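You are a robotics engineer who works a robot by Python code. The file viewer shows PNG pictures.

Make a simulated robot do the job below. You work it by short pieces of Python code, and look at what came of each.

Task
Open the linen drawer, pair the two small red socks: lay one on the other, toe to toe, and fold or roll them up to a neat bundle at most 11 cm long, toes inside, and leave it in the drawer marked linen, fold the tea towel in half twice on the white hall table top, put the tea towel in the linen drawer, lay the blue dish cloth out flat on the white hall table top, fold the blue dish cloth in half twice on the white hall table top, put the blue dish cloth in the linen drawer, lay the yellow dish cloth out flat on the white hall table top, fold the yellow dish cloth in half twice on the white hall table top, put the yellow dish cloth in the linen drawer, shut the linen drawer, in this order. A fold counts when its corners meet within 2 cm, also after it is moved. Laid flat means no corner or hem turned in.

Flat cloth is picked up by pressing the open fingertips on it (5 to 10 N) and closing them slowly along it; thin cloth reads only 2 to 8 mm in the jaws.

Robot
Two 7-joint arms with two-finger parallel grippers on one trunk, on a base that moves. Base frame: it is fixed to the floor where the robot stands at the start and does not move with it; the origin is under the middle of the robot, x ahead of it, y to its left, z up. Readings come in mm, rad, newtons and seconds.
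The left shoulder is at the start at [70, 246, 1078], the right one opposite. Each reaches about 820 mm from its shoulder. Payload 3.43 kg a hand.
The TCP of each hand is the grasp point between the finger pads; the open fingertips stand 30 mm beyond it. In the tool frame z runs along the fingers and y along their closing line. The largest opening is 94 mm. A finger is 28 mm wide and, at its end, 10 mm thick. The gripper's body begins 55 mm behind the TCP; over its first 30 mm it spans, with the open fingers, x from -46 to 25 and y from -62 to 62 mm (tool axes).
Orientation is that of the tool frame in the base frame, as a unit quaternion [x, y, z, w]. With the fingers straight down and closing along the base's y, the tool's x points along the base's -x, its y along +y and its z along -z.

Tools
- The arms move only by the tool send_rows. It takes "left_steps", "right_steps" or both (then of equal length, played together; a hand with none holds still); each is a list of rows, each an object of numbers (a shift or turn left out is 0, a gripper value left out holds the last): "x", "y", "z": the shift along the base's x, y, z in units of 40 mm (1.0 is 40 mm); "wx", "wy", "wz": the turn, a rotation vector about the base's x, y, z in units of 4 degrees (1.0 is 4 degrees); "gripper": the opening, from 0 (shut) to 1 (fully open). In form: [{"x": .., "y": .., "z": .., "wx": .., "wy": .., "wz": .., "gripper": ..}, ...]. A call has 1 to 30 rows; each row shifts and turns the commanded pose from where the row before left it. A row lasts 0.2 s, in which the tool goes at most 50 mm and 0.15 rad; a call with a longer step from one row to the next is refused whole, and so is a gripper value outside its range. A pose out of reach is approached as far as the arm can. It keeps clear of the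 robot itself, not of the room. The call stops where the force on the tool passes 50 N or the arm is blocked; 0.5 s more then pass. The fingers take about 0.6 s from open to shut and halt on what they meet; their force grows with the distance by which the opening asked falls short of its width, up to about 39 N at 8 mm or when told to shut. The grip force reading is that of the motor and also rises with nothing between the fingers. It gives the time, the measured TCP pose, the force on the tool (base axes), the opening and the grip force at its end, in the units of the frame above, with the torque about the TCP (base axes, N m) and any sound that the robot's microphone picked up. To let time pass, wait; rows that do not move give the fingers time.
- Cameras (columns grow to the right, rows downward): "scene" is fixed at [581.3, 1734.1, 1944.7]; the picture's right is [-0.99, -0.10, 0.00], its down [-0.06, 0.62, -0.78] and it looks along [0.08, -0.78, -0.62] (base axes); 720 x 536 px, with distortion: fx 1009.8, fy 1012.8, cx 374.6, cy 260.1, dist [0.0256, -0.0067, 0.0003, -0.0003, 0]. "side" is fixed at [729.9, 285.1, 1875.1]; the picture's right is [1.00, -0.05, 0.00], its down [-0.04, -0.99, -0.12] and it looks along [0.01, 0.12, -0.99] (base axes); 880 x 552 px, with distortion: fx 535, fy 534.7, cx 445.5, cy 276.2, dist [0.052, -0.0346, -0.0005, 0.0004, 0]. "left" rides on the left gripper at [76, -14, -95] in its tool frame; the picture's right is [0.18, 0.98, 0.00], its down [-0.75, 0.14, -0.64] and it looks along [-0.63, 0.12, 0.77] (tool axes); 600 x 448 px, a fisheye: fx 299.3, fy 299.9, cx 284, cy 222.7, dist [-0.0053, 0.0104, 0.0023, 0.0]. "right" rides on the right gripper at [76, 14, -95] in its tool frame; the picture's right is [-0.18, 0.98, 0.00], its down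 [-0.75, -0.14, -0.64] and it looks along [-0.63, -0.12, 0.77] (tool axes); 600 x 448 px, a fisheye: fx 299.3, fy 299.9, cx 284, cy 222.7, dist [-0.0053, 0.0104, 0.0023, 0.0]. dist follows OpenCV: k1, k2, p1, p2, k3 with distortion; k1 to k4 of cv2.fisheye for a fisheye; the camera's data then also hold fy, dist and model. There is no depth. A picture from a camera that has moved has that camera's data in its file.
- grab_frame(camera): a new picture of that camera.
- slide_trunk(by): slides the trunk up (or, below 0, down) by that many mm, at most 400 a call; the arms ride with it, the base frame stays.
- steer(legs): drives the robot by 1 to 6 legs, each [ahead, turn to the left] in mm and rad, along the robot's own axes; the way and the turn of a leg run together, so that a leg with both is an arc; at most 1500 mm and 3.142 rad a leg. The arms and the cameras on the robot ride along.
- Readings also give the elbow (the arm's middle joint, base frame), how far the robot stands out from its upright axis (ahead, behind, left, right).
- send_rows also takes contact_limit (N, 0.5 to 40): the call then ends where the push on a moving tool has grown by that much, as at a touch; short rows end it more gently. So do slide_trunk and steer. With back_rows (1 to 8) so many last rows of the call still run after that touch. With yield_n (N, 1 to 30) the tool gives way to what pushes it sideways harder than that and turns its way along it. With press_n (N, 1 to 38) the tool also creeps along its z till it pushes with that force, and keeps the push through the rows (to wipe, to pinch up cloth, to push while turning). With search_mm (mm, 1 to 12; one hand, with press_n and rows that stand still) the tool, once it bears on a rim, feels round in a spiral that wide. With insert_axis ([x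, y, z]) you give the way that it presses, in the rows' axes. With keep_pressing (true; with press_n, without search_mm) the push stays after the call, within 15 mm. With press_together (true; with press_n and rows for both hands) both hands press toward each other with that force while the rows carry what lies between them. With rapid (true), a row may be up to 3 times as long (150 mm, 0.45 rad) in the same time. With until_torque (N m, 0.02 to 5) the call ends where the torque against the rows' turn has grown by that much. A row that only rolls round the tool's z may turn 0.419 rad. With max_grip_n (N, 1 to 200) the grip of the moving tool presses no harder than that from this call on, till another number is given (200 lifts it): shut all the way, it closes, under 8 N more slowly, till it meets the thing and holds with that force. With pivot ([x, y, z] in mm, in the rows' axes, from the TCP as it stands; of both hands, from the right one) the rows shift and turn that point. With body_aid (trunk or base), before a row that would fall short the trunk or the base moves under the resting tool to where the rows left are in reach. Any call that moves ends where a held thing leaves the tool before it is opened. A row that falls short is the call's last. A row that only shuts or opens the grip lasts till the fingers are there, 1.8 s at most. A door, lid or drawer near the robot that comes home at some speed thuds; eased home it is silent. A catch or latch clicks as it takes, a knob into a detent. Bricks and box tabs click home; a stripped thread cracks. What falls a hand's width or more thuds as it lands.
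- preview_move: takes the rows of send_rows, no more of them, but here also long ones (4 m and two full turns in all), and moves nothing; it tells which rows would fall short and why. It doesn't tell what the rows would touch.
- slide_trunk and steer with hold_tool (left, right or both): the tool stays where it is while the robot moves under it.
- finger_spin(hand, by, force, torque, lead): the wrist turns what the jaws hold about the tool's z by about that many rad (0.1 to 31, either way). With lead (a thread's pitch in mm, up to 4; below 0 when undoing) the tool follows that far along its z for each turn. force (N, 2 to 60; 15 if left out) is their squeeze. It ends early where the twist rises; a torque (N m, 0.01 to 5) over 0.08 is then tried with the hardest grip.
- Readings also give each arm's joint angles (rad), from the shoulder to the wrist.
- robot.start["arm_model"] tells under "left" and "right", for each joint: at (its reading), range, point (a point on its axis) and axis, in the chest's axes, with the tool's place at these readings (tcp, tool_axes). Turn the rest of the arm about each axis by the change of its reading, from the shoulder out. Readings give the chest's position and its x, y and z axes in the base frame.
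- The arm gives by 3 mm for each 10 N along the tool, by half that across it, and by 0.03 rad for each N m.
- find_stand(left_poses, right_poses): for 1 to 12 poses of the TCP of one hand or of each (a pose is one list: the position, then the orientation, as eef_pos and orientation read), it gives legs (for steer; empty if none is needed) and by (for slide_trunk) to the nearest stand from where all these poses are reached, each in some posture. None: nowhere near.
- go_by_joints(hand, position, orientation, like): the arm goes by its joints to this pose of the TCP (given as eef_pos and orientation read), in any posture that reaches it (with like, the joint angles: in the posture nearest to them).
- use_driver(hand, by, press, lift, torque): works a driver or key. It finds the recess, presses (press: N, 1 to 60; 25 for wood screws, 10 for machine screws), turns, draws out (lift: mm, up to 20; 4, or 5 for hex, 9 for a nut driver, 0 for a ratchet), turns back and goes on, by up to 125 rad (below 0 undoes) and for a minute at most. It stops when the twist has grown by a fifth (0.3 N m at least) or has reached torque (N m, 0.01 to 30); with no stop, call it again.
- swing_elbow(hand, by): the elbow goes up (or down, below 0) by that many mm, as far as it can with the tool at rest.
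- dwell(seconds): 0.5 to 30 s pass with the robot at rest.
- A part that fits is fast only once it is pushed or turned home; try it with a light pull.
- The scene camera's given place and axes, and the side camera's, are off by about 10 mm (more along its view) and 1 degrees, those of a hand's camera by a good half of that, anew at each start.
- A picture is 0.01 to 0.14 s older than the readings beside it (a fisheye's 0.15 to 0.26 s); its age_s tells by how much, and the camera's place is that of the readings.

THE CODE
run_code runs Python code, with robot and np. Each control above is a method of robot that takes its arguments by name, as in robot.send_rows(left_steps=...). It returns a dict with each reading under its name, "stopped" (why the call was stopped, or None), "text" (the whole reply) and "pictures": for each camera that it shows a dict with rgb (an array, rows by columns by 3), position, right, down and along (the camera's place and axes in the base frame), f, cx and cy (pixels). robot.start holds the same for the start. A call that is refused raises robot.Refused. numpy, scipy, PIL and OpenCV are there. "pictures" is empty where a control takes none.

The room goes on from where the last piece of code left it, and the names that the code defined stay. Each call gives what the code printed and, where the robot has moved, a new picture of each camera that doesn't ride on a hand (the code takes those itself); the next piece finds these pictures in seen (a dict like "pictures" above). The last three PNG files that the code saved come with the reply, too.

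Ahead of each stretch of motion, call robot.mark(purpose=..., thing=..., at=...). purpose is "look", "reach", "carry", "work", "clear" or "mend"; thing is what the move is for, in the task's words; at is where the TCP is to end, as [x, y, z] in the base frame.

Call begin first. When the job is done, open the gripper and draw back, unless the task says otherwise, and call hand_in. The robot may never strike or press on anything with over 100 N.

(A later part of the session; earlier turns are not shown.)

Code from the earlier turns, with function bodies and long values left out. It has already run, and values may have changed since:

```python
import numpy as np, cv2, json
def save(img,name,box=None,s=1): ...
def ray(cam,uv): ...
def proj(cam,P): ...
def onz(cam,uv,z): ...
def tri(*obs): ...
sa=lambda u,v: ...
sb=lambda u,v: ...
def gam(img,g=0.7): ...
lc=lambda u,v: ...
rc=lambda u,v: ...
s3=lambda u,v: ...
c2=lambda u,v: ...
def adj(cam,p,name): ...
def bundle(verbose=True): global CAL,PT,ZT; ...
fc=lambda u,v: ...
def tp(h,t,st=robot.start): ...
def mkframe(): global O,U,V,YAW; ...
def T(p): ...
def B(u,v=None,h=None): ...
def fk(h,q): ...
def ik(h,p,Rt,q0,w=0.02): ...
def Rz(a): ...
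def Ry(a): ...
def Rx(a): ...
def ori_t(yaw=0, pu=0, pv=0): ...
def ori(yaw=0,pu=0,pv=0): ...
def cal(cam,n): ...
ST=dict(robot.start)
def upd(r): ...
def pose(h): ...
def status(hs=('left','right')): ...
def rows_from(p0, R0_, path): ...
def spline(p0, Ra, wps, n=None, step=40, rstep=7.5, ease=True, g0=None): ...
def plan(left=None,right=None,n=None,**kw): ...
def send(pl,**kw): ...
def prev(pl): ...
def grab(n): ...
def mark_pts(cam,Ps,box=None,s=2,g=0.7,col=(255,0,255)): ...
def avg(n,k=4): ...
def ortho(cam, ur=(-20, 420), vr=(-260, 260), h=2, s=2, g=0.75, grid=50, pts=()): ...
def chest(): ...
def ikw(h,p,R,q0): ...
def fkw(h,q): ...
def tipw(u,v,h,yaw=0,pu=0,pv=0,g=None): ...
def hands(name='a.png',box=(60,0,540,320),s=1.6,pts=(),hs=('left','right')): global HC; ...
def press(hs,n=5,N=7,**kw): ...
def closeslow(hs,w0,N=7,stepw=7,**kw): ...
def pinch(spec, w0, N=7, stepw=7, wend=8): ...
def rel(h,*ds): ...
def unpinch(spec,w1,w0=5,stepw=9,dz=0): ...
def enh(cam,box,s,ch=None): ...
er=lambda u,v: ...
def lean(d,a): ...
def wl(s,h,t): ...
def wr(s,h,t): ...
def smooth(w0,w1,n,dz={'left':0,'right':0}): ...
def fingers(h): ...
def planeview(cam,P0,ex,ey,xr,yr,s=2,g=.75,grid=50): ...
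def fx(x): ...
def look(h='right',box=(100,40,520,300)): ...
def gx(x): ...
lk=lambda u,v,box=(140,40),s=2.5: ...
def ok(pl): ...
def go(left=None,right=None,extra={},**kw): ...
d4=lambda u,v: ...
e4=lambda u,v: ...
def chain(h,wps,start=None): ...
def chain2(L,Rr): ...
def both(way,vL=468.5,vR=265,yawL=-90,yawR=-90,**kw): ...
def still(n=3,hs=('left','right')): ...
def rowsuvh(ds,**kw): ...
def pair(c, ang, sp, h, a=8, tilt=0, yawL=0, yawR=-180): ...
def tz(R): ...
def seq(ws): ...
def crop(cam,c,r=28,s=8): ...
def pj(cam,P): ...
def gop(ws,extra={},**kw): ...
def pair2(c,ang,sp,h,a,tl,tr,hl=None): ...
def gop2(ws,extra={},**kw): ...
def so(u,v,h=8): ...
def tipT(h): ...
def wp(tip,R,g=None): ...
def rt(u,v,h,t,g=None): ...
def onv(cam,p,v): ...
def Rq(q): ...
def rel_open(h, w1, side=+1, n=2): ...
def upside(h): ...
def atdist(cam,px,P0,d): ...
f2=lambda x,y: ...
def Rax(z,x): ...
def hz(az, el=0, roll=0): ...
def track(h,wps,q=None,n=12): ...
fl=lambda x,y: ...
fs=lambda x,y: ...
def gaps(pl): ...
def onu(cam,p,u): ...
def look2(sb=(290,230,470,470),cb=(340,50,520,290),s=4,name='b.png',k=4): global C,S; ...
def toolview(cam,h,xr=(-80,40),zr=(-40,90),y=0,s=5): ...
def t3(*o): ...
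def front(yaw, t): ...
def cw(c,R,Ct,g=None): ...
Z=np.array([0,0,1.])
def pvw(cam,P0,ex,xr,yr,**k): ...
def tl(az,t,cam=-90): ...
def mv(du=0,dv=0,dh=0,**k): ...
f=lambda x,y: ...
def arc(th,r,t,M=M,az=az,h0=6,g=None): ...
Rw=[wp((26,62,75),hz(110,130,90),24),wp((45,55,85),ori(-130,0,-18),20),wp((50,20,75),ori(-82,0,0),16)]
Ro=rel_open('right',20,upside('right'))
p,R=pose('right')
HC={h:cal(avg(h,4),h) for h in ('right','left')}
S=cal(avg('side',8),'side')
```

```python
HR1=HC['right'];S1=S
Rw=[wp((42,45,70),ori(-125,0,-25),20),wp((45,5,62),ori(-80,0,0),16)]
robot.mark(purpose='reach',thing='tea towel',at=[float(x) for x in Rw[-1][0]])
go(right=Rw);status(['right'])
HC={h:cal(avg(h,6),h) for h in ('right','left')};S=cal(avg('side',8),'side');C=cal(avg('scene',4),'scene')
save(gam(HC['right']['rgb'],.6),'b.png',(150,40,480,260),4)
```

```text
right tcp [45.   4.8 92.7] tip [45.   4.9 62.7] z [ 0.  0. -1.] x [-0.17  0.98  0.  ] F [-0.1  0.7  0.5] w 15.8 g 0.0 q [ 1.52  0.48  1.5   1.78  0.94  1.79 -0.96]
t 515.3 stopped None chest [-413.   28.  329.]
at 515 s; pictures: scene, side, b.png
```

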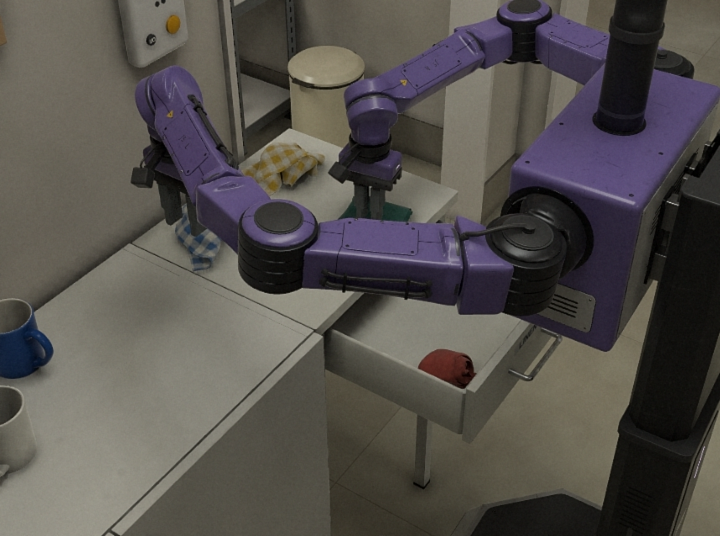

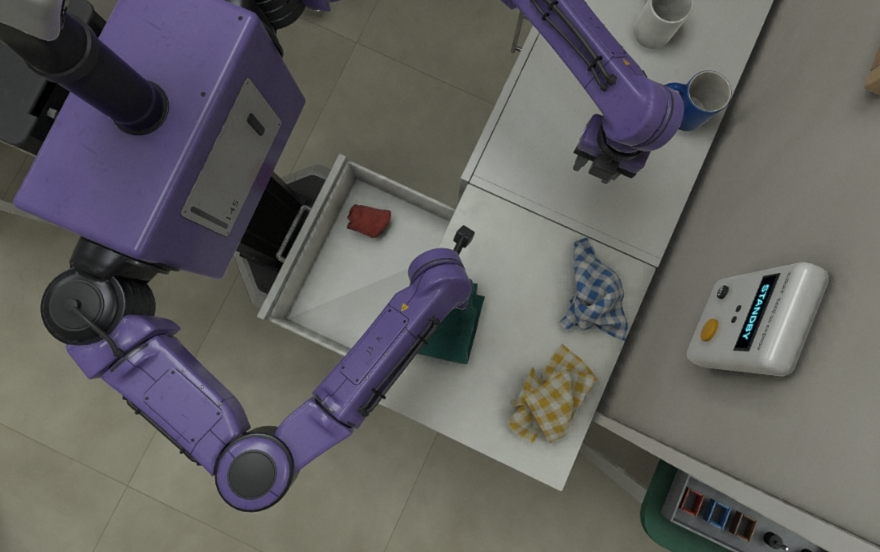

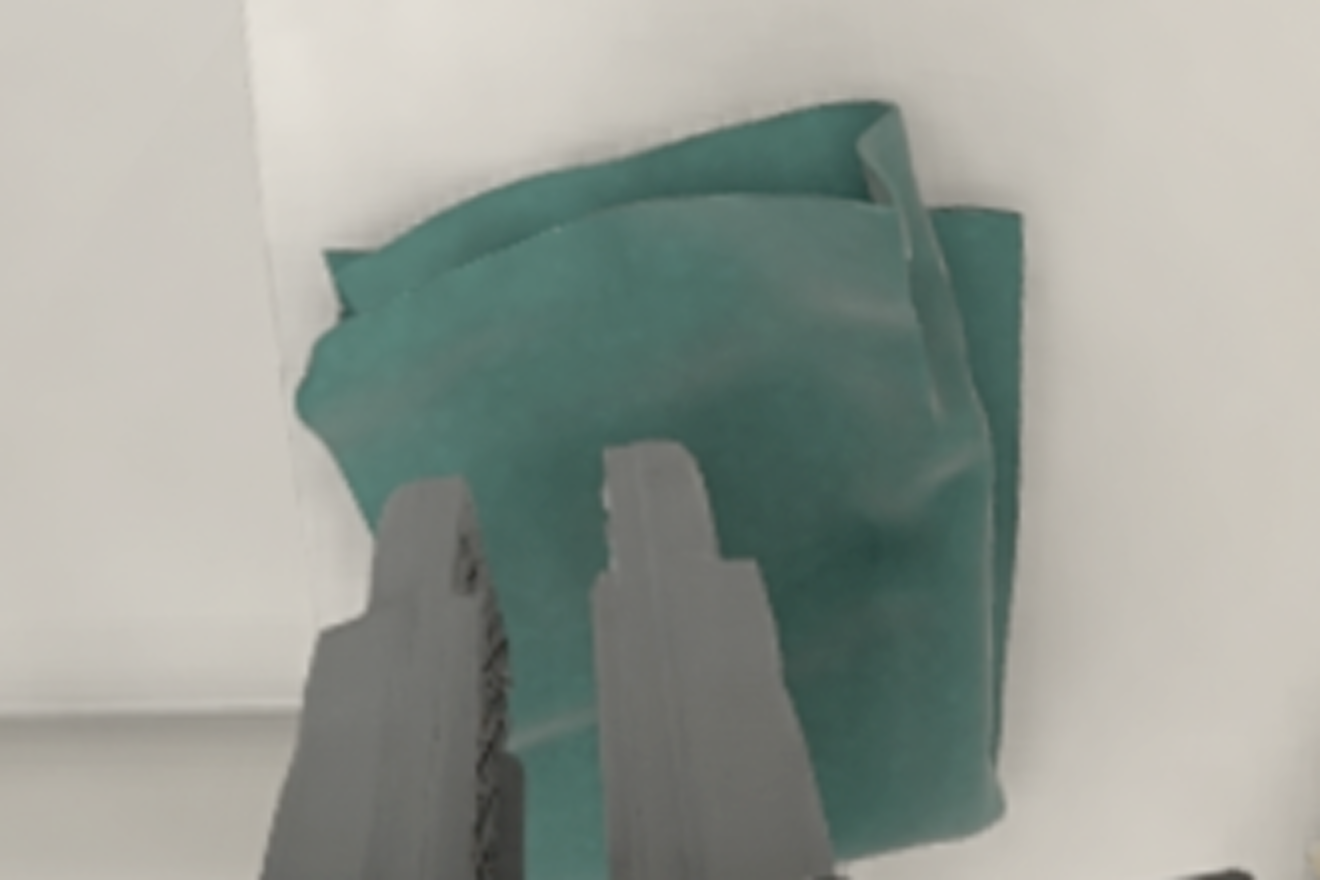

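```python
c=HC['right'];f=lambda x,y:(150+(x+.5)/4-.5,40+(y+.5)/4-.5);g=lambda x,y:(100+(x+.5)/3-.5,(y+.5)/3-.5)
so1=lambda u,v:pj(S1,B(u,v,12))
print('A',T(onz(c,f(323,250),ZT+4)).round(1))
print('C (TL)',t3((c,f(333,268)),(S1,so1(11,24))))
print('D chamfer 1',t3((c,f(318,340)),(S1,so1(10,20))),'2',t3((c,f(296,405)),(S1,so1(4.5,8))),t3((c,f(296,405)),(HR1,g(550,607))))
print('row8 crest',t3((c,f(895,208)),(HR1,g(515,150))),'row9',t3((c,f(858,146)),(HR1,g(385,208))),'row10',t3((c,f(893,103)),(HR1,g(318,175))),'F',T(onz(c,f(1022,212),ZT+6)).round(1))
save(np.hstack([crop(c,(235,120),30,12),crop(HR1,(280,190),30,12)]),'a.png')
```

```text
A [ 9.9 27.7  4. ]
C (TL) (array([10.8, 24.6,  4.1]), array([0.4, 0.4]))
D chamfer 1 (array([11. , 19.1, 22.5]), array([0.2, 0.2])) 2 (array([ 5.6,  7.3, 19.7]), array([0.5, 0.5])) (array([ 7.3, 10. , 25.6]), array([0.1, 0.1]))
row8 crest (array([93.8, 44. , 44.2]), array([4.8, 4.8])) row9 (array([90. , 48.1, 20.7]), array([0.3, 0.3])) row10 (array([97.3, 53.3,  9.1]), array([0.4, 0.4])) F [122.4  36.6   6. ]
at 515 s; pictures: a.png
```

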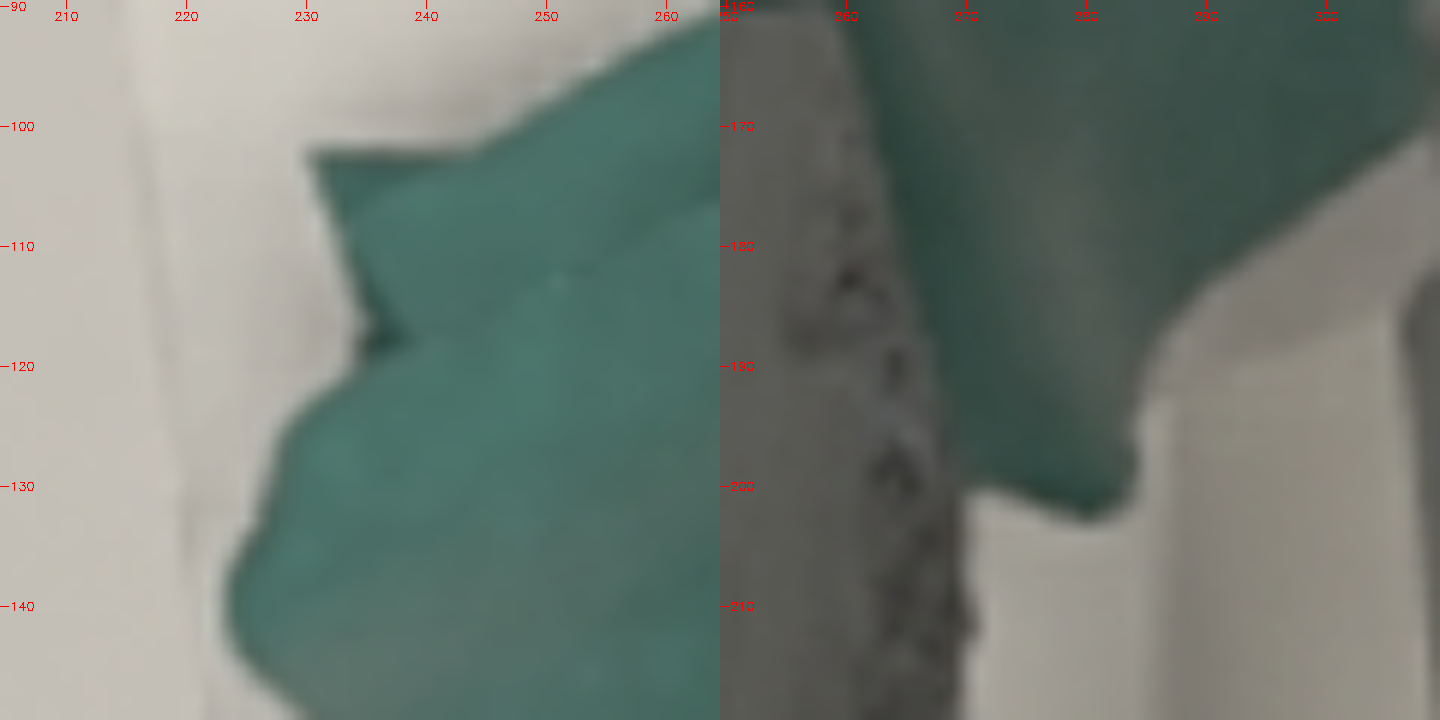

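```python
def lp(P,R,w,g=None):
    # pose from the tip of the lower finger's pad
    y=R[:,1]*(1 if R[2,1]>0 else -1);return (B(*P)+y*w/2-30*R[:,2],R,w if g is None else g)
RL=hz(110,140,-90)
Rw=[wp((55,-60,95),ori(-85,0,0),20),wp((110,-200,140),ori(-90,0,0),36),wp((150,-280,160),ori(-90,0,0),40)]
Lw=[wp((150,240,150),ori(-70,0,-8),36),wp((70,120,90),hz(125,120,-90),28),lp((36,48,23),RL,24)]
print(chain2(Lw+[lp((45,17,20.5),RL,24)],Rw+Rw[-1:]));track('left',Lw)
robot.mark(purpose='mend',thing='tea towel',at=[float(x) for x in Lw[-1][0]])
go(left=Lw,right=Rw);status()
HC={h:cal(avg(h,6),h) for h in ('left',)};S=cal(avg('side',8),'side');C=cal(avg('scene',4),'scene')
save(gam(HC['left']['rgb'],.6),'b.png',(170,20,450,260),4)
```

```text
every row is in reach
[ 1.96  0.69  1.13  1.47 -0.66 -1.6  -0.12] (np.float64(1.5746725390813285e-06),)
[ 2.11  0.75  0.83  2.08 -1.33 -0.67  1.98] (np.float64(3.8243488956240215e-05),)
[ 1.59  0.81  1.07  2.05 -1.81 -0.31  1.76] (np.float64(2.1305770732587642e-05),)
left tcp [30.2 61.8 51.5] tip [38.1 40.2 32.1] z [ 0.26 -0.72 -0.64] x [-0.94 -0.35  0.  ] F [ 1.  -0.2 -1.2] w 24.1 g 0.0 q [ 1.37  0.86  1.31  2.05 -1.77 -0.46  1.68]
right tcp [ 149.5 -280.4  189.6] tip [ 149.5 -280.4  159.6] z [ 0.  0. -1.] x [-0.  1.  0.] F [-0.5  0.5 -0.5] w 39.6 g 0.1 q [ 1.78  1.    1.43  1.54  1.04  1.96 -1.64]
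t 520.6 stopped None chest [-413.   28.  332.]
at 521 s; pictures: scene, side, b.png
```

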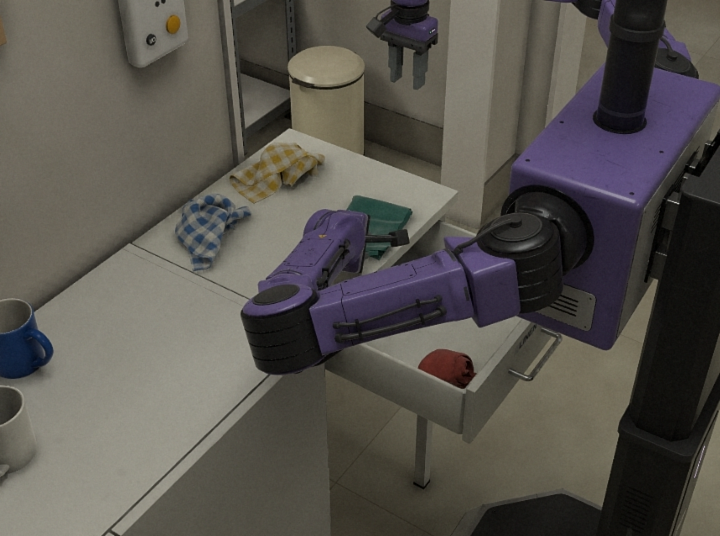

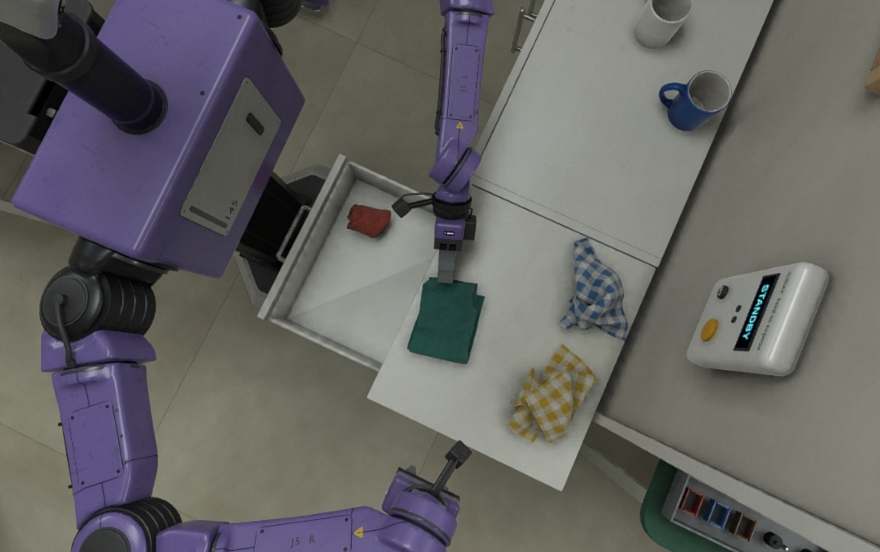

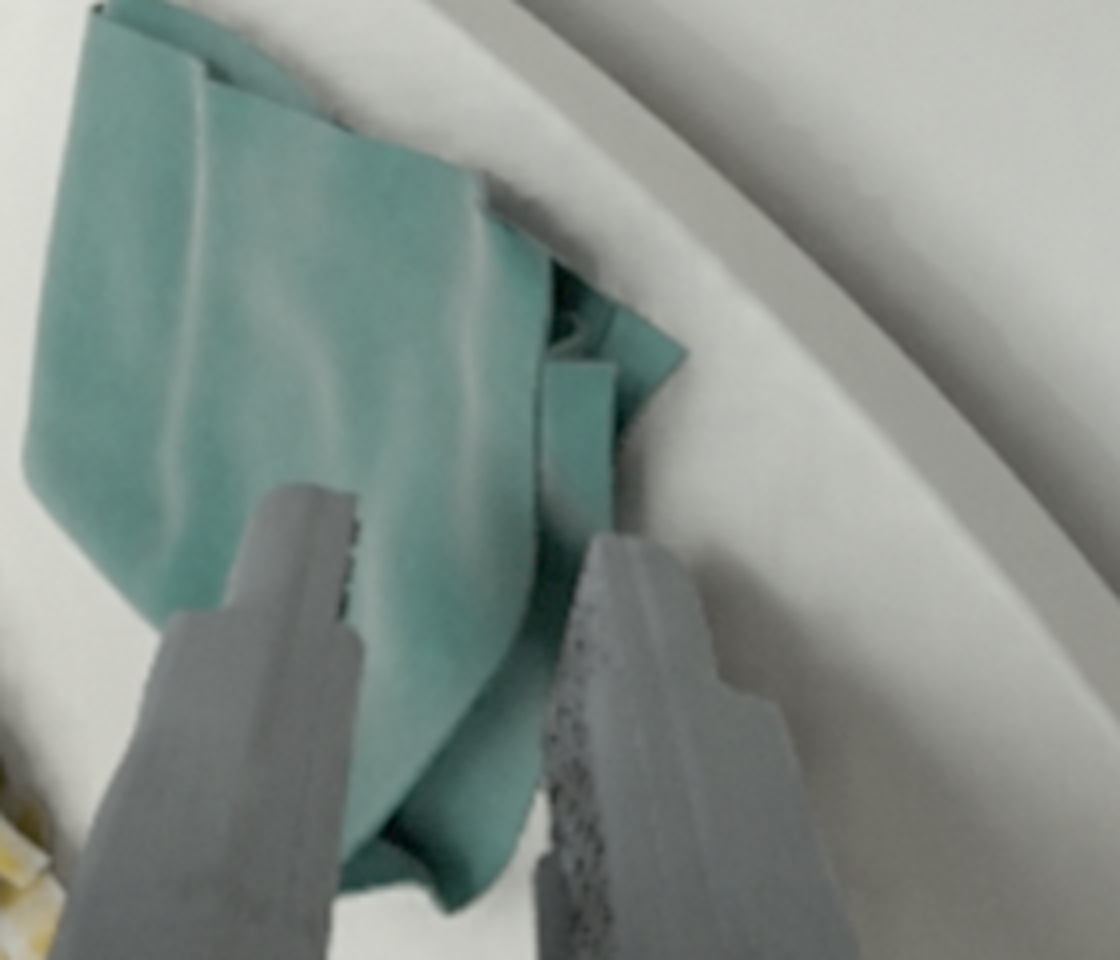

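```python
HR2=c;cl=HC['left'];k=lambda x,y:(170+(x+.5)/4-.5,20+(y+.5)/4-.5)
print('elbow',T(ST['left_elbow']))
print('A',t3((cl,k(688,352)),(HR2,f(323,250))))
print('C',t3((cl,k(615,362)),(HR2,f(333,268))))
for nm,pp in (('ch1',f(318,340)),('ch2',f(296,405)),('notch',f(345,315))): print(nm,t3((cl,k(550,258)),(HR2,pp)),t3((cl,k(480,172)),(HR2,pp)))
print('B',T(onz(cl,k(617,305),ZT+6)).round(1))
save(np.hstack([crop(cl,(312,92),32,12),cv2.resize(enh(cl,(280,60,344,124),12,1),(768,768))]),'a.png')
```

```text
elbow [-156.36  485.89  282.07]
A (array([10. , 28.1,  2.9]), array([0.9, 0.9]))
C (array([12.8, 27.2, 12.2]), array([0.2, 0.2]))
ch1 (array([ 9. , 14.7, 13.8]), array([1.1, 1.1])) (array([ 6.2, 11.4, 19.8]), array([7.3, 7.3]))
ch2 (array([ 7.1, 10. , 15.9]), array([4.4, 4.4])) (array([ 4.7,  5. , 19. ]), array([2., 2.]))
notch (array([11.6, 15. , 10.5]), array([3.7, 3.7])) (array([ 8.4, 12.5, 18.1]), array([10.1, 10.1]))
B [11.1 19.4  6. ]
at 521 s; pictures: a.png
```

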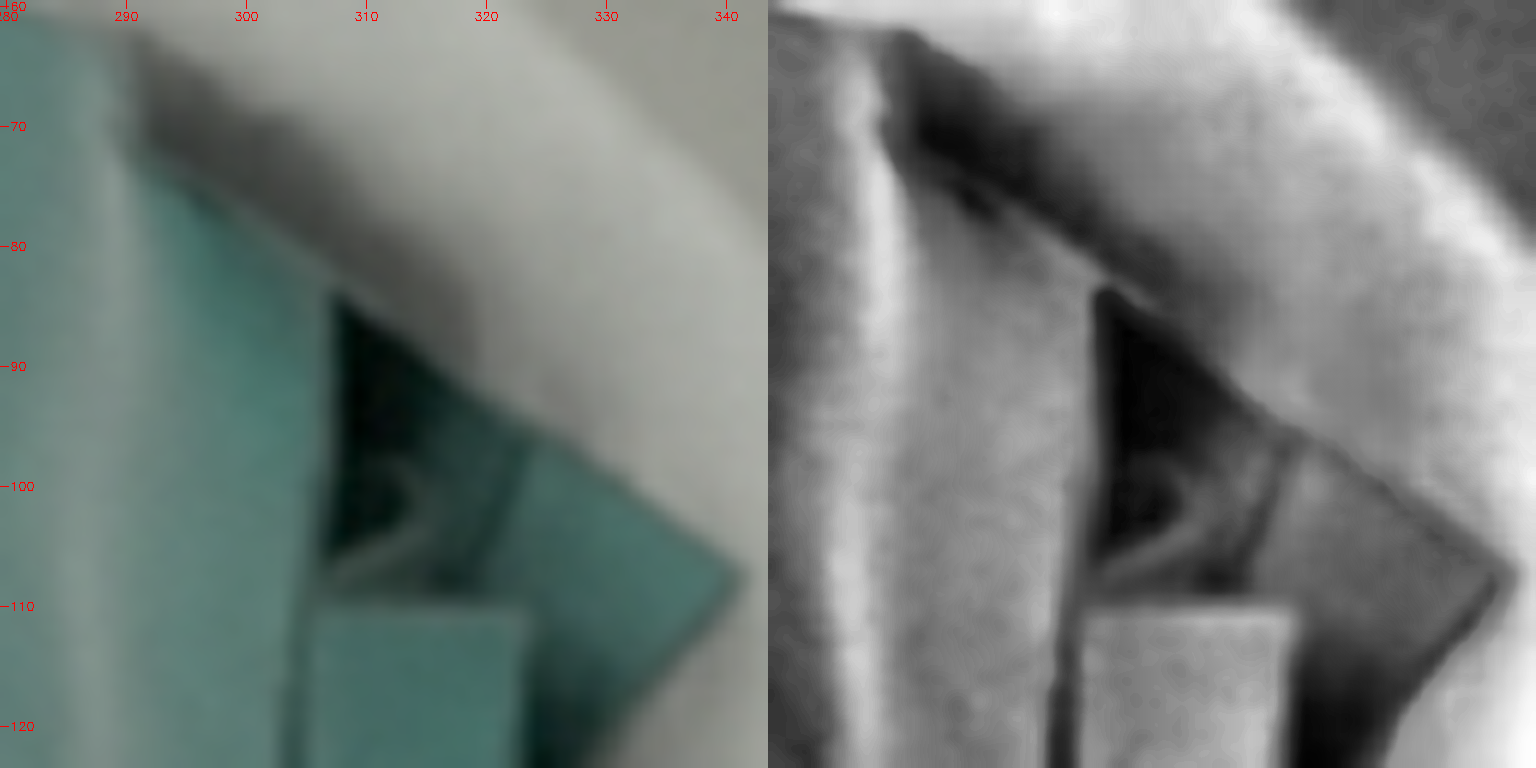

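```python
def curve3(c1,pts1,c2,pts2,n=200):
    pts2=np.array(pts2,float);t=np.linspace(0,len(pts2)-1,n);dense=np.c_[np.interp(t,np.arange(len(pts2)),pts2[:,0]),np.interp(t,np.arange(len(pts2)),pts2[:,1])]
    out=[]
    for p in pts1:
        o1=c1['position'];r1=ray(c1,p);o2=c2['position'];R2=ray(c2,dense)
        N=np.cross(r1,R2);d=np.abs(N@(o2-o1))/np.linalg.norm(N,axis=1);i=d.argmin()
        P,res=tri((c1,p),(c2,dense[i]));out.append((T(P).round(1).tolist(),round(float(d[i]),1)))
    return out
print('D',curve3(cl,[k(*p) for p in [(543,370),(536,450),(535,530),(528,600),(500,660),(440,745)]],HR2,[f(*p) for p in [(318,340),(345,318),(400,295),(500,248),(600,212),(700,196),(800,197),(895,208)]]))
print('C',curve3(cl,[k(*p) for p in [(612,450),(612,530),(535,800),(500,870)]],HR2,[f(*p) for p in [(333,268),(380,247),(450,207),(520,180),(620,158),(720,128),(820,105),(893,103)]]))
```

```text
D [([19.1, 21.5, 15.0], 0.1), ([29.0, 25.1, 13.1], 0.1), ([40.3, 29.0, 9.5], 0.2), ([51.1, 32.2, 6.8], 0.1), ([60.2, 35.0, 8.8], 0.0), ([73.1, 38.4, 15.6], 0.1)]
C [([23.9, 31.2, 8.3], 0.0), ([34.1, 35.3, 4.8], 0.1), ([81.7, 48.2, -0.6], 0.0), ([98.5, 51.3, -0.6], 0.0)]
at 521 s; pictures: none, as the robot has not moved
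```

```python
print('D',curve3(HR1,[g(*p) for p in [(440,478),(420,425),(417,380),(432,300),(452,235),(470,200)]],HR2,[f(*p) for p in [(318,340),(345,318),(400,295),(500,248),(600,212),(700,196),(800,197),(895,208)]]))
print('C',curve3(HR1,[g(*p) for p in [(410,510),(385,460),(368,390),(340,320),(315,230)]],HR2,[f(*p) for p in [(333,268),(380,247),(450,207),(520,180),(620,158),(720,128),(820,105),(893,103)]]))
def onvert(cam,px,P0,P1):
    o=T(cam['position']);r=ray(cam,px);r=np.array([r@U,r@V,r[2]]);e=np.array(P1)-np.array(P0);n=np.array([-e[1],e[0]])
    t=((np.array(P0)-o[:2])@n)/(r[:2]@n);return (o+t*r).round(1)
for p in [(543,370),(536,450),(535,530),(528,600),(500,660),(440,745)]: print(onvert(cl,k(*p),(11,19),(90,48)))
for p in [(612,450),(612,530),(535,800),(500,870)]: print('C',onvert(cl,k(*p),(12.8,27.2),(97,53)))
```

```text
D [([37.1, 28.4, 11.9], 0.1), ([48.4, 32.3, 10.6], 0.1), ([58.1, 36.1, 14.5], 0.1), ([73.8, 40.5, 24.0], 0.1), ([85.1, 42.2, 31.1], 0.2), ([90.8, 43.2, 36.2], 0.1)]
C [([31.9, 36.0, 11.0], 0.0), ([42.0, 38.7, 7.3], 0.1), ([56.3, 42.0, 6.9], 0.0), ([70.0, 45.8, 4.0], 0.1), ([87.2, 51.0, 4.3], 0.0)]
[18.8 21.9 15.5]
[28.7 25.5 13.6]
[39.4 29.4 10.4]
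[49.5 33.1  8.4]
[57.8 36.2 11.1]
[68.8 40.2 18.9]
C [24.3 30.7  7.6]
C [35.9 34.3  2.6]
C [81.6 48.3 -0.6]
C [94.9 52.3  2.1]
at 521 s; pictures: none, as the robot has not moved
```

```python
print(T(onz(cl,(314,101),ZT+8)))
RL=front(5,78)
Lw=[wp((10,70,75),hz(125,120,-90),24),wp((-25,55,85),ori(-55,22,0),24),wp((-30,20,55),front(10,55),24),lp((-16,-2,16),RL,24)]
print(chain('left',Lw+[lp((26,0,22),RL,24)]));track('left',Lw)
```

```text
[15.95 17.5   8.  ]
every row is in reach
[ 1.61  0.82  1.32  2.24 -1.67 -1.07  2.4 ] (np.float64(2.6534341326787666e-05),)
[ 1.92  0.37  1.17  2.22 -1.42 -1.49  1.34] (np.float64(1.1699526681899637e-05),)
[ 1.75 -0.11  1.02  2.13 -1.58 -2.18  1.71] (np.float64(2.2769468647074945e-05),)
[ 1.43 -0.22  0.83  1.9  -1.67 -2.77  2.07] (np.float64(8.197306052648142e-05),)
at 521 s; pictures: scene, side
```

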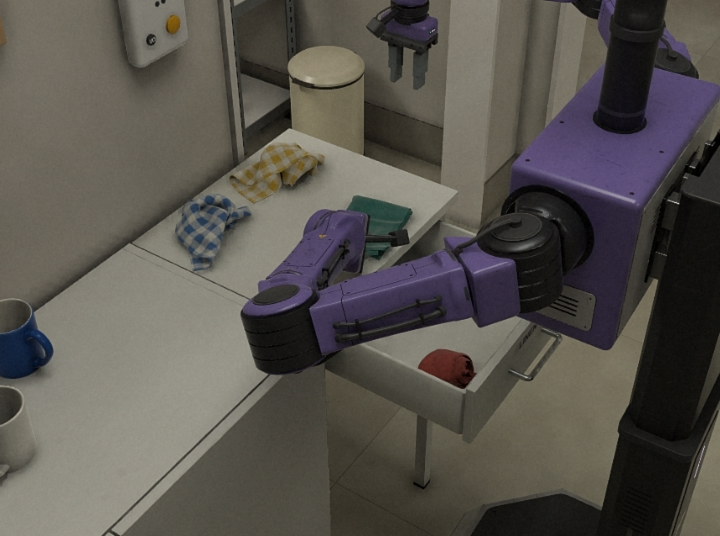

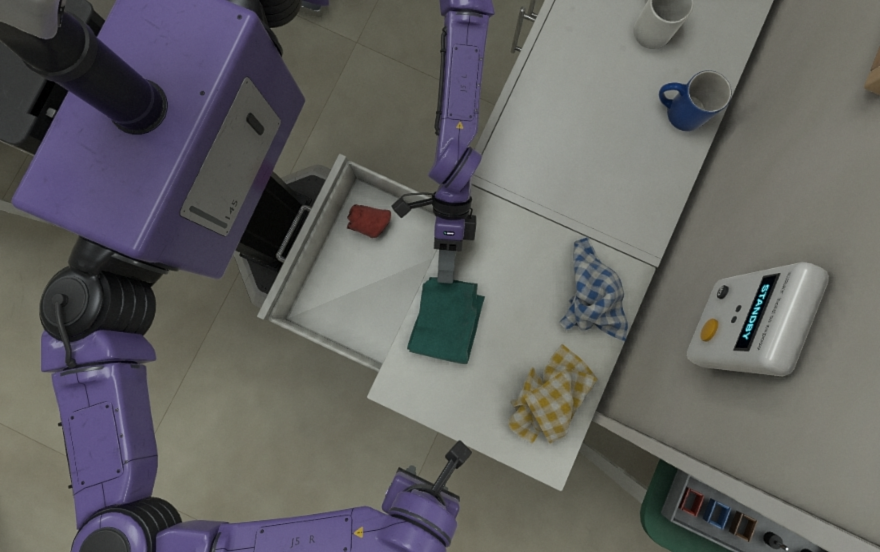

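```python
RL=front(-10,78)
Lw=[wp((10,70,75),hz(125,120,-90),24),wp((-25,55,85),ori(-60,22,-3),24),wp((-30,25,55),front(-3,55),24),lp((-16,3,16),RL,24)]
robot.mark(purpose='mend',thing='tea towel',at=[float(x) for x in Lw[-1][0]])
go(left=Lw);status(['left'])
HL1=cl;HC={h:cal(avg(h,8),h) for h in ('left',)};S=cal(avg('side',8),'side');C=cal(avg('scene',4),'scene')
save(gam(HC['left']['rgb'],.55),'b.png',(190,30,400,240),5)
save(planeview(HC['left'],B(10,0,0),-V,Z,(-50,110),(-10,50),s=9,grid=10),'a.png')
```

```text
left tcp [-42.5   7.1  34.5] tip [-13.5   2.1  28.3] z [ 0.96 -0.17 -0.21] x [0.17 0.99 0.  ] F [3.4 0.3 0.8] w 24.1 g 0.1 q [ 1.59 -0.19  0.7   2.07 -2.1  -2.4   1.83]
t 527.2 stopped None chest [-413.   28.  331.]
at 527 s; pictures: scene, side, b.png, a.png
```

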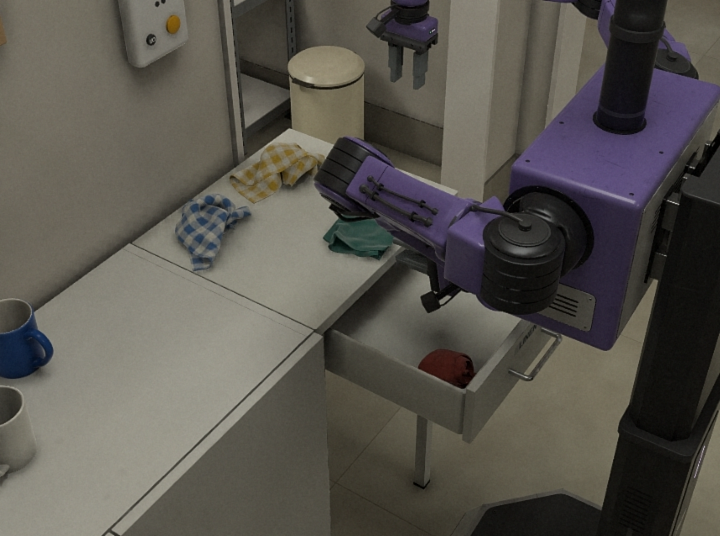

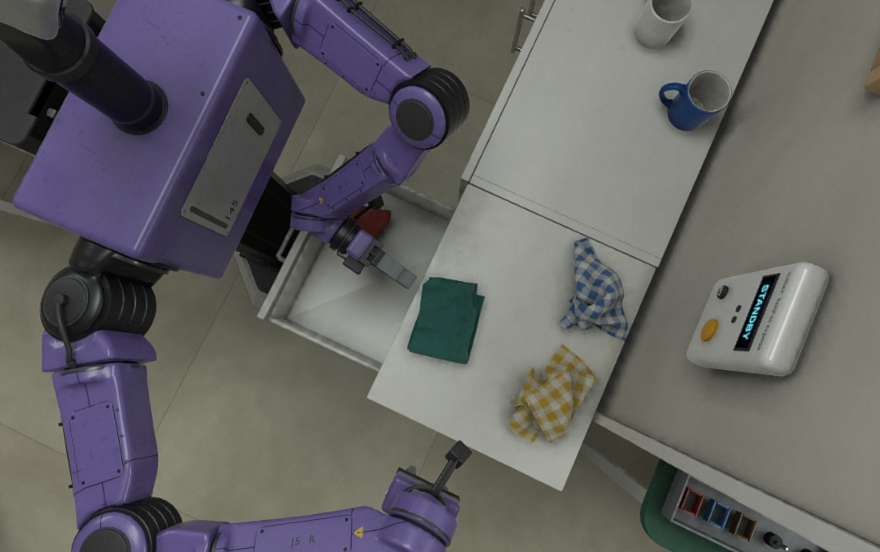

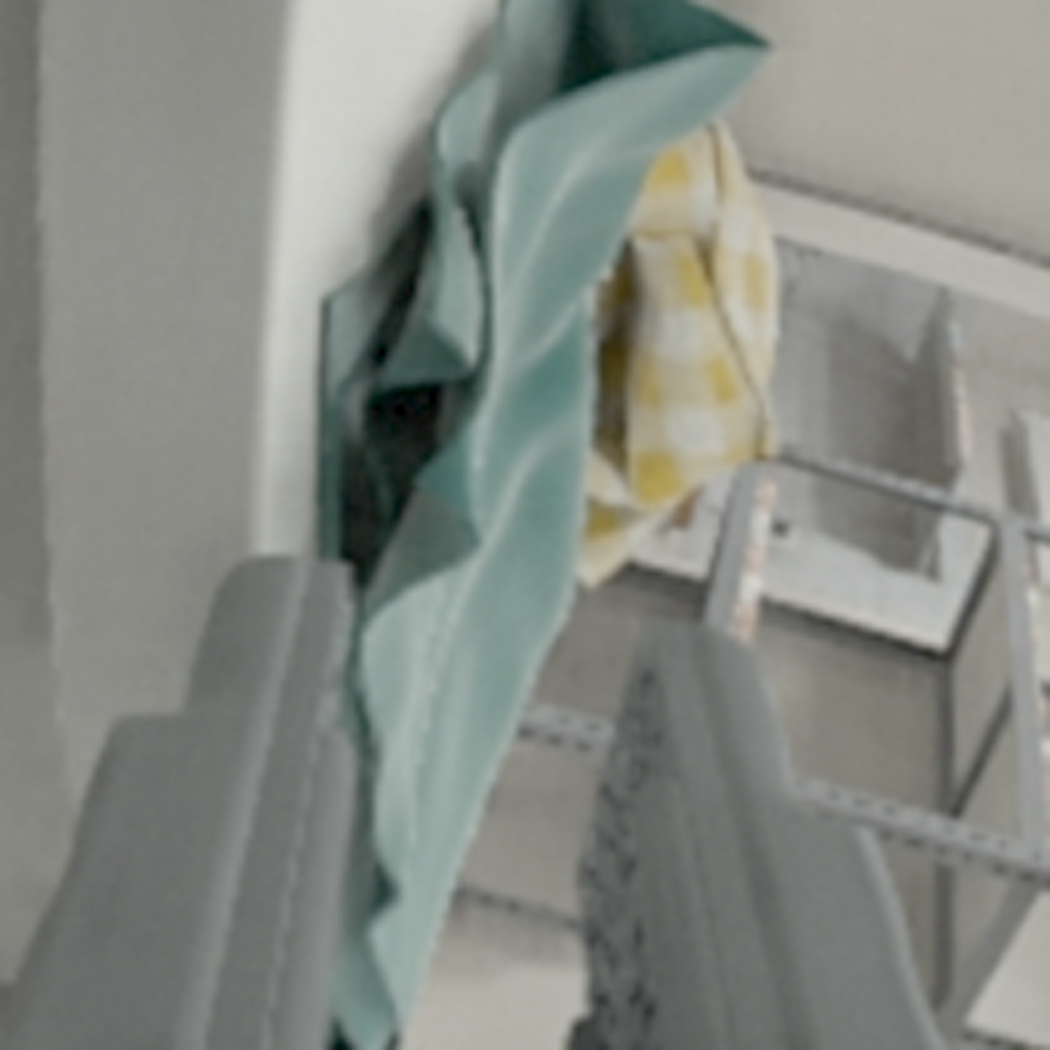

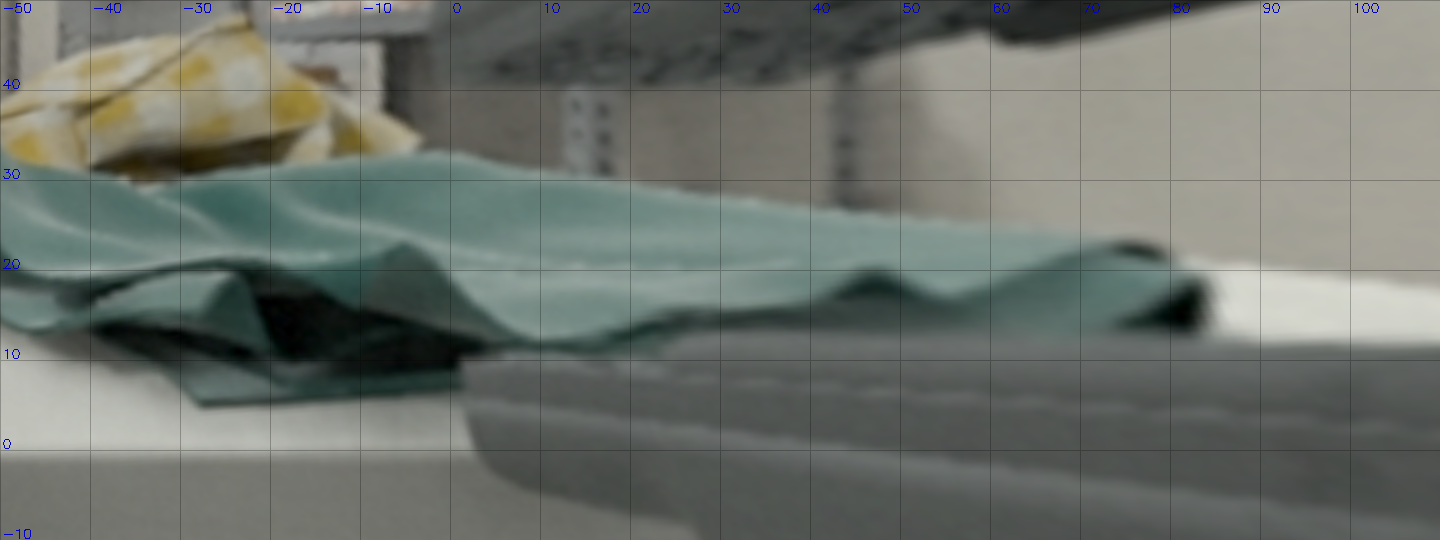

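```python
HL2=HC['left'];m=lambda x,y:(190+(x+.5)/5-.5,30+(y+.5)/5-.5)
print('D',t3((HL2,m(415,483)),(HL1,(307,84))),'apex',t3((HL2,m(478,540)),(HL1,(290,63))),'A',t3((HL2,m(323,298)),(HL1,k(688,352))),'C',t3((HL2,m(380,388)),(HL1,(314,101))),t3((HL2,m(428,322)),(HL1,k(615,362))))
RL=front(0,32)
Lw=[lp((-10,2,20),front(-5,55),24),lp((4,1,11),RL,24)]
go(left=Lw);status(['left'])
HC={h:cal(avg(h,6),h) for h in ('left',)}
save(gam(HC['left']['rgb'],.55),'b.png',(190,30,400,240),5)
```

```text
D (array([ 7.3, 13.4, 15.9]), array([1.5, 1.5])) apex (array([ 1.1,  9.8, 24.7]), array([1.3, 1.3])) A (array([ 8.8, 29.3,  5. ]), array([0.9, 0.9])) C (array([14.7, 18. ,  9.9]), array([0.7, 0.7])) (array([11.3, 27.9, 14.4]), array([0.9, 0.9]))
left tcp [-1.5  0.7 43. ] tip [14.4  0.6 17.5] z [ 0.53 -0.   -0.85] x [ 0.  1. -0.] F [ 0.1 -0.8 -0.8] w 24.1 g 0.0 q [ 1.78  0.09  1.05  1.98 -1.73 -1.46  0.9 ]
t 529.4 stopped None chest [-413.   28.  330.]
at 529 s; pictures: scene, side, b.png
```

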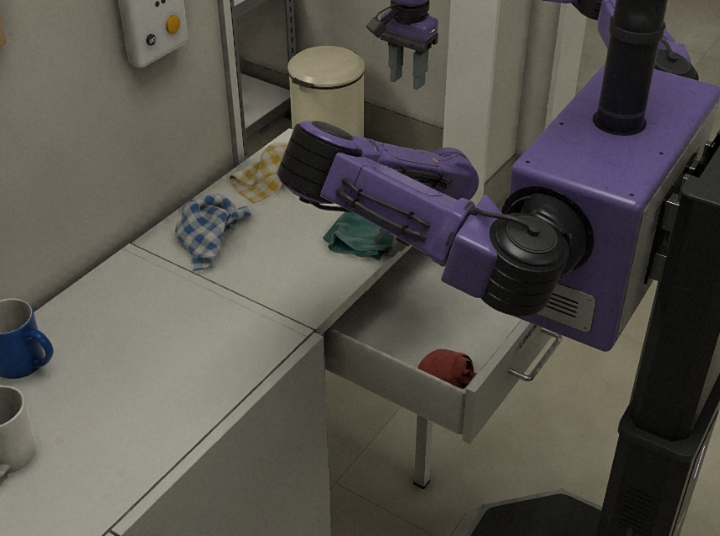

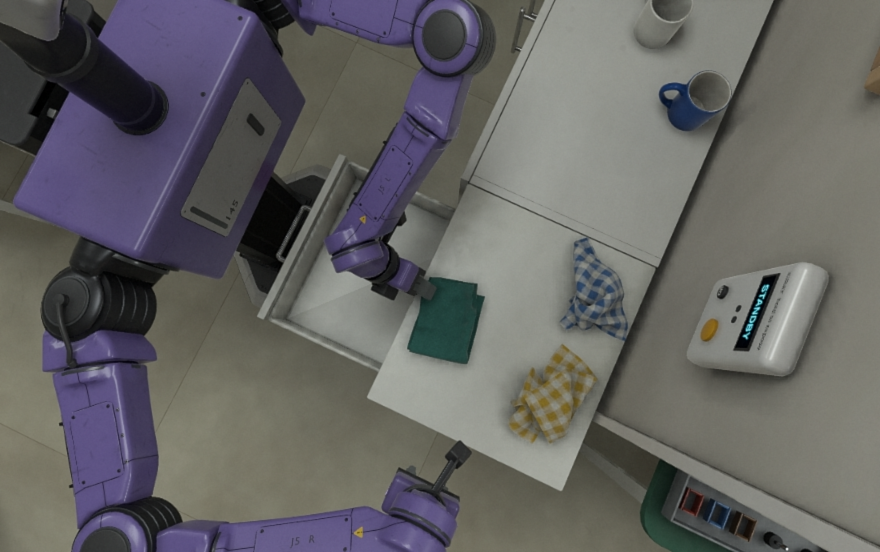

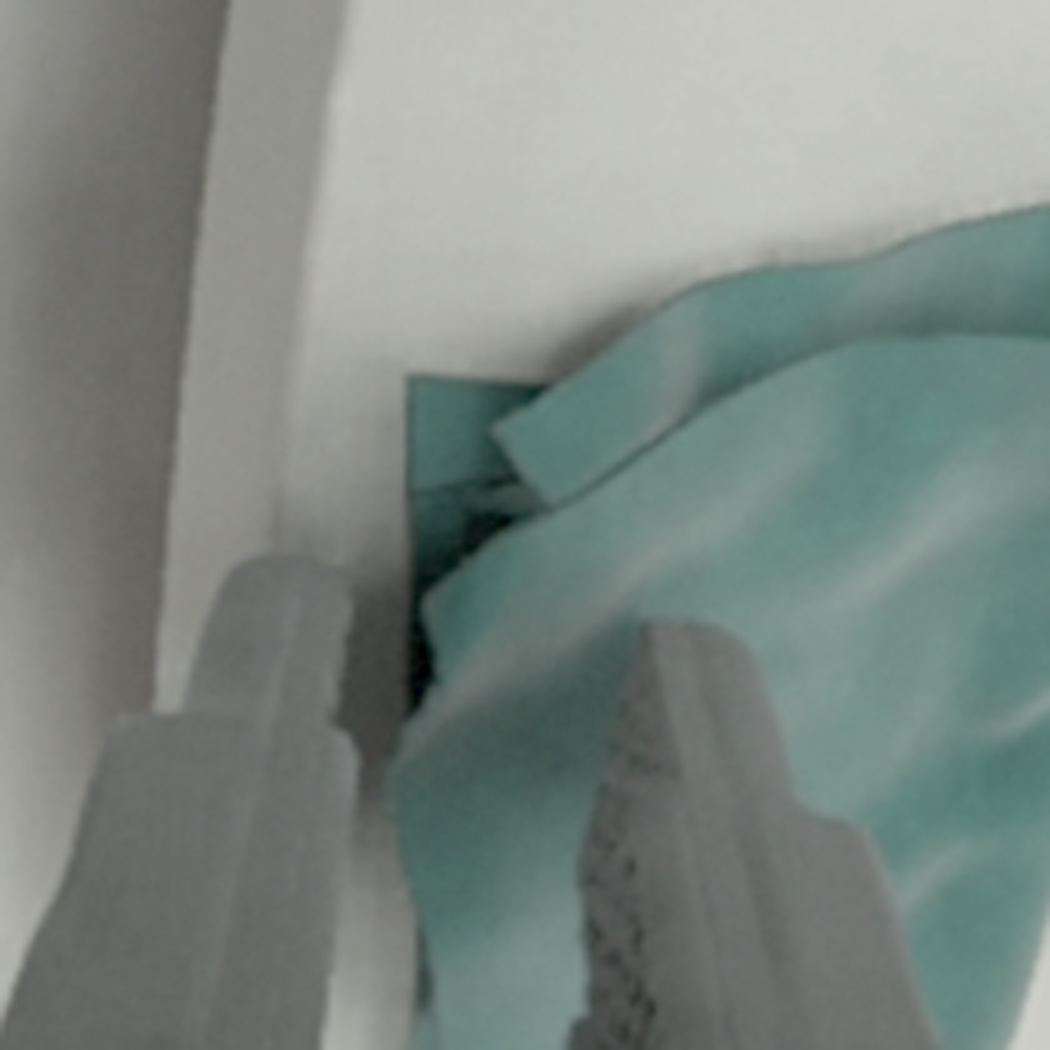

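```python
HL3=HC['left'];print('D',t3((HL2,m(415,483)),(HL1,(307,84)),(HL3,m(422,597))),'C',t3((HL2,m(428,322)),(HL1,k(615,362)),(HL3,m(490,428))),'A',t3((HL2,m(323,298)),(HL1,k(688,352)),(HL3,m(408,375))),'B',t3((HL1,k(617,305)),(HL3,m(410,494))))
W=[lp((7,0,11),RL,24),lp((8,0,11),RL,17),lp((8.5,0,11.5),RL,10),lp((9,0,12),RL,4,0),lp((9,0,12),RL,4,0),lp((9,0,12),RL,4,0)]
send({'left_steps':rows_from(*pose('left'),W)});status(['left'])
HC={h:cal(avg(h,4),h) for h in ('left',)};a=cv2.resize(gam(HC['left']['rgb'],.55)[60:220,220:380],None,fx=5,fy=5,interpolation=cv2.INTER_CUBIC)
save(a,'b.png')
```

```text
D (array([ 7.9, 12.8, 15.7]), array([1.4, 1.6, 0.6])) C (array([12.3, 27.3, 14.2]), array([0.8, 1.3, 0.8])) A (array([ 9.9, 28.6,  4.6]), array([0.7, 1.4, 0.8])) B (array([15.7, 14.5, -0.8]), array([0.6, 0.6]))
left tcp [-4.8  0.4 38.2] tip [11.   0.4 12.7] z [ 0.53 -0.   -0.85] x [ 0.  1. -0.] F [ 0.7 -1.1  0.1] w 2.2 g 7.9 q [ 1.78  0.08  1.04  1.99 -1.74 -1.46  0.92]
t 530.7 stopped None chest [-413.   28.  330.]
at 531 s; pictures: scene, side, b.png
```

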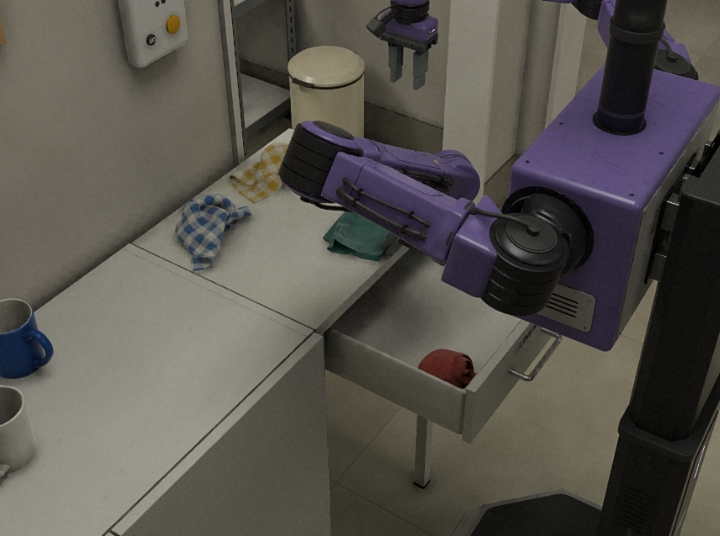

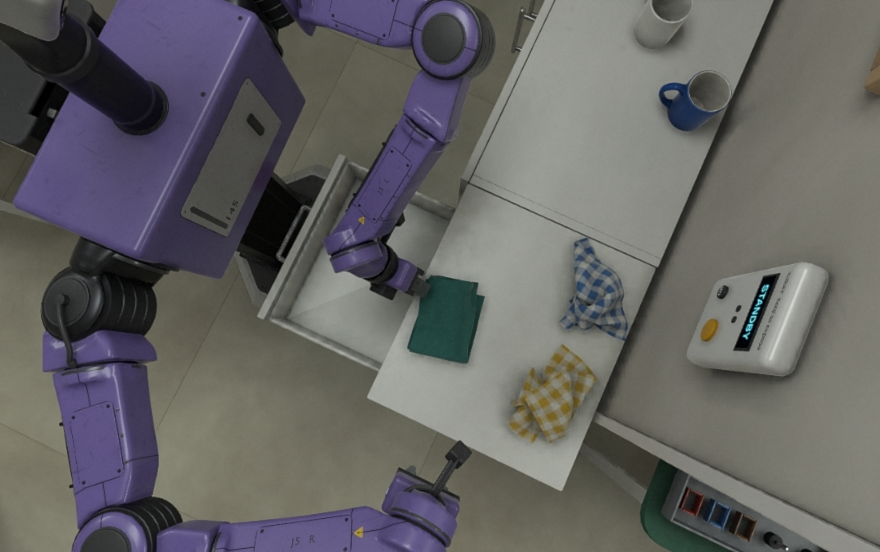

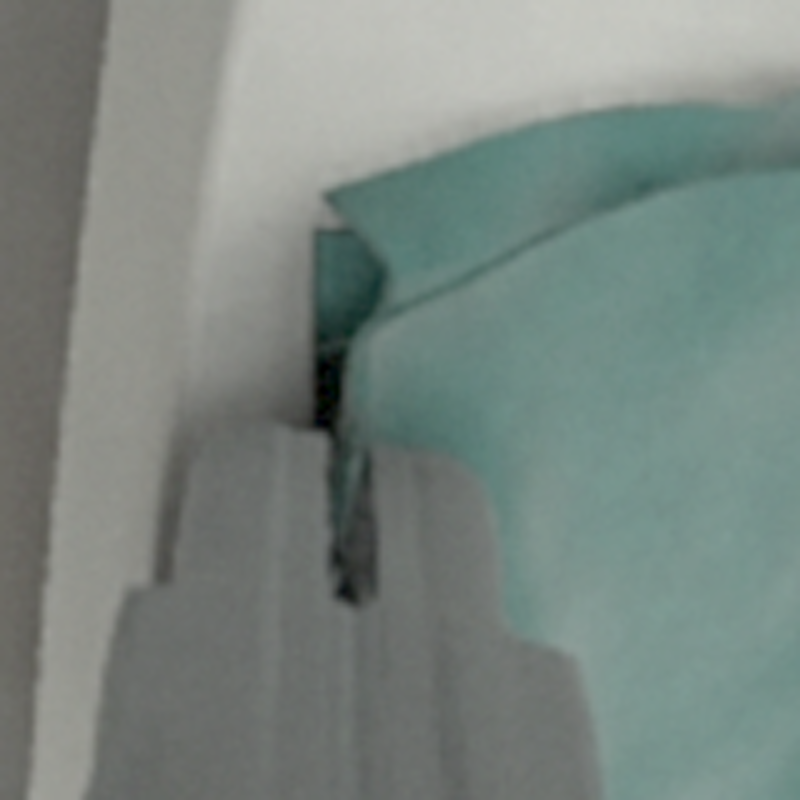

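```python
n5=lambda x,y:(220+(x+.5)/5-.5,60+(y+.5)/5-.5)
print('C',T(onz(HC['left'],n5(322,193),ZT+8)).round(1),'A',T(onz(HC['left'],n5(315,230),ZT+4.5)).round(1),'B',T(onz(HC['left'],n5(316,350),ZT+6.5)).round(1))
W=[lp((9,2,14),RL,2.2,0),lp((9,6,15.5),RL,2.2,0),lp((9,10,15.5),RL,2.2,0),lp((9,13,14),RL,2.2,0),lp((9,13,14),RL,2.2,0)]
send({'left_steps':rows_from(*pose('left'),W)});status(['left'])
HC={h:cal(avg(h,4),h) for h in ('left',)};a=cv2.resize(gam(HC['left']['rgb'],.55)[60:220,220:380],None,fx=5,fy=5,interpolation=cv2.INTER_CUBIC)
S=cal(avg('side',8),'side')
save(np.hstack([a,cv2.resize(ortho(S,(-30,170),(-130,70),h=10,s=4,grid=20),(800,800))]),'b.png')
```

```text
C [ 7.4 33.5  8. ] A [ 9.7 29.   4.5] B [10.7 18.8  6.5]
left tcp [-6.6 13.  40. ] tip [ 9.4 13.1 14.6] z [ 0.53  0.   -0.84] x [0. 1. 0.] F [ 0.3 -1.  -0.2] w 2.2 g 7.4 q [ 1.8   0.11  1.02  2.03 -1.75 -1.46  0.93]
t 531.9 stopped None chest [-413.   28.  330.]
at 532 s; pictures: scene, side, b.png
```

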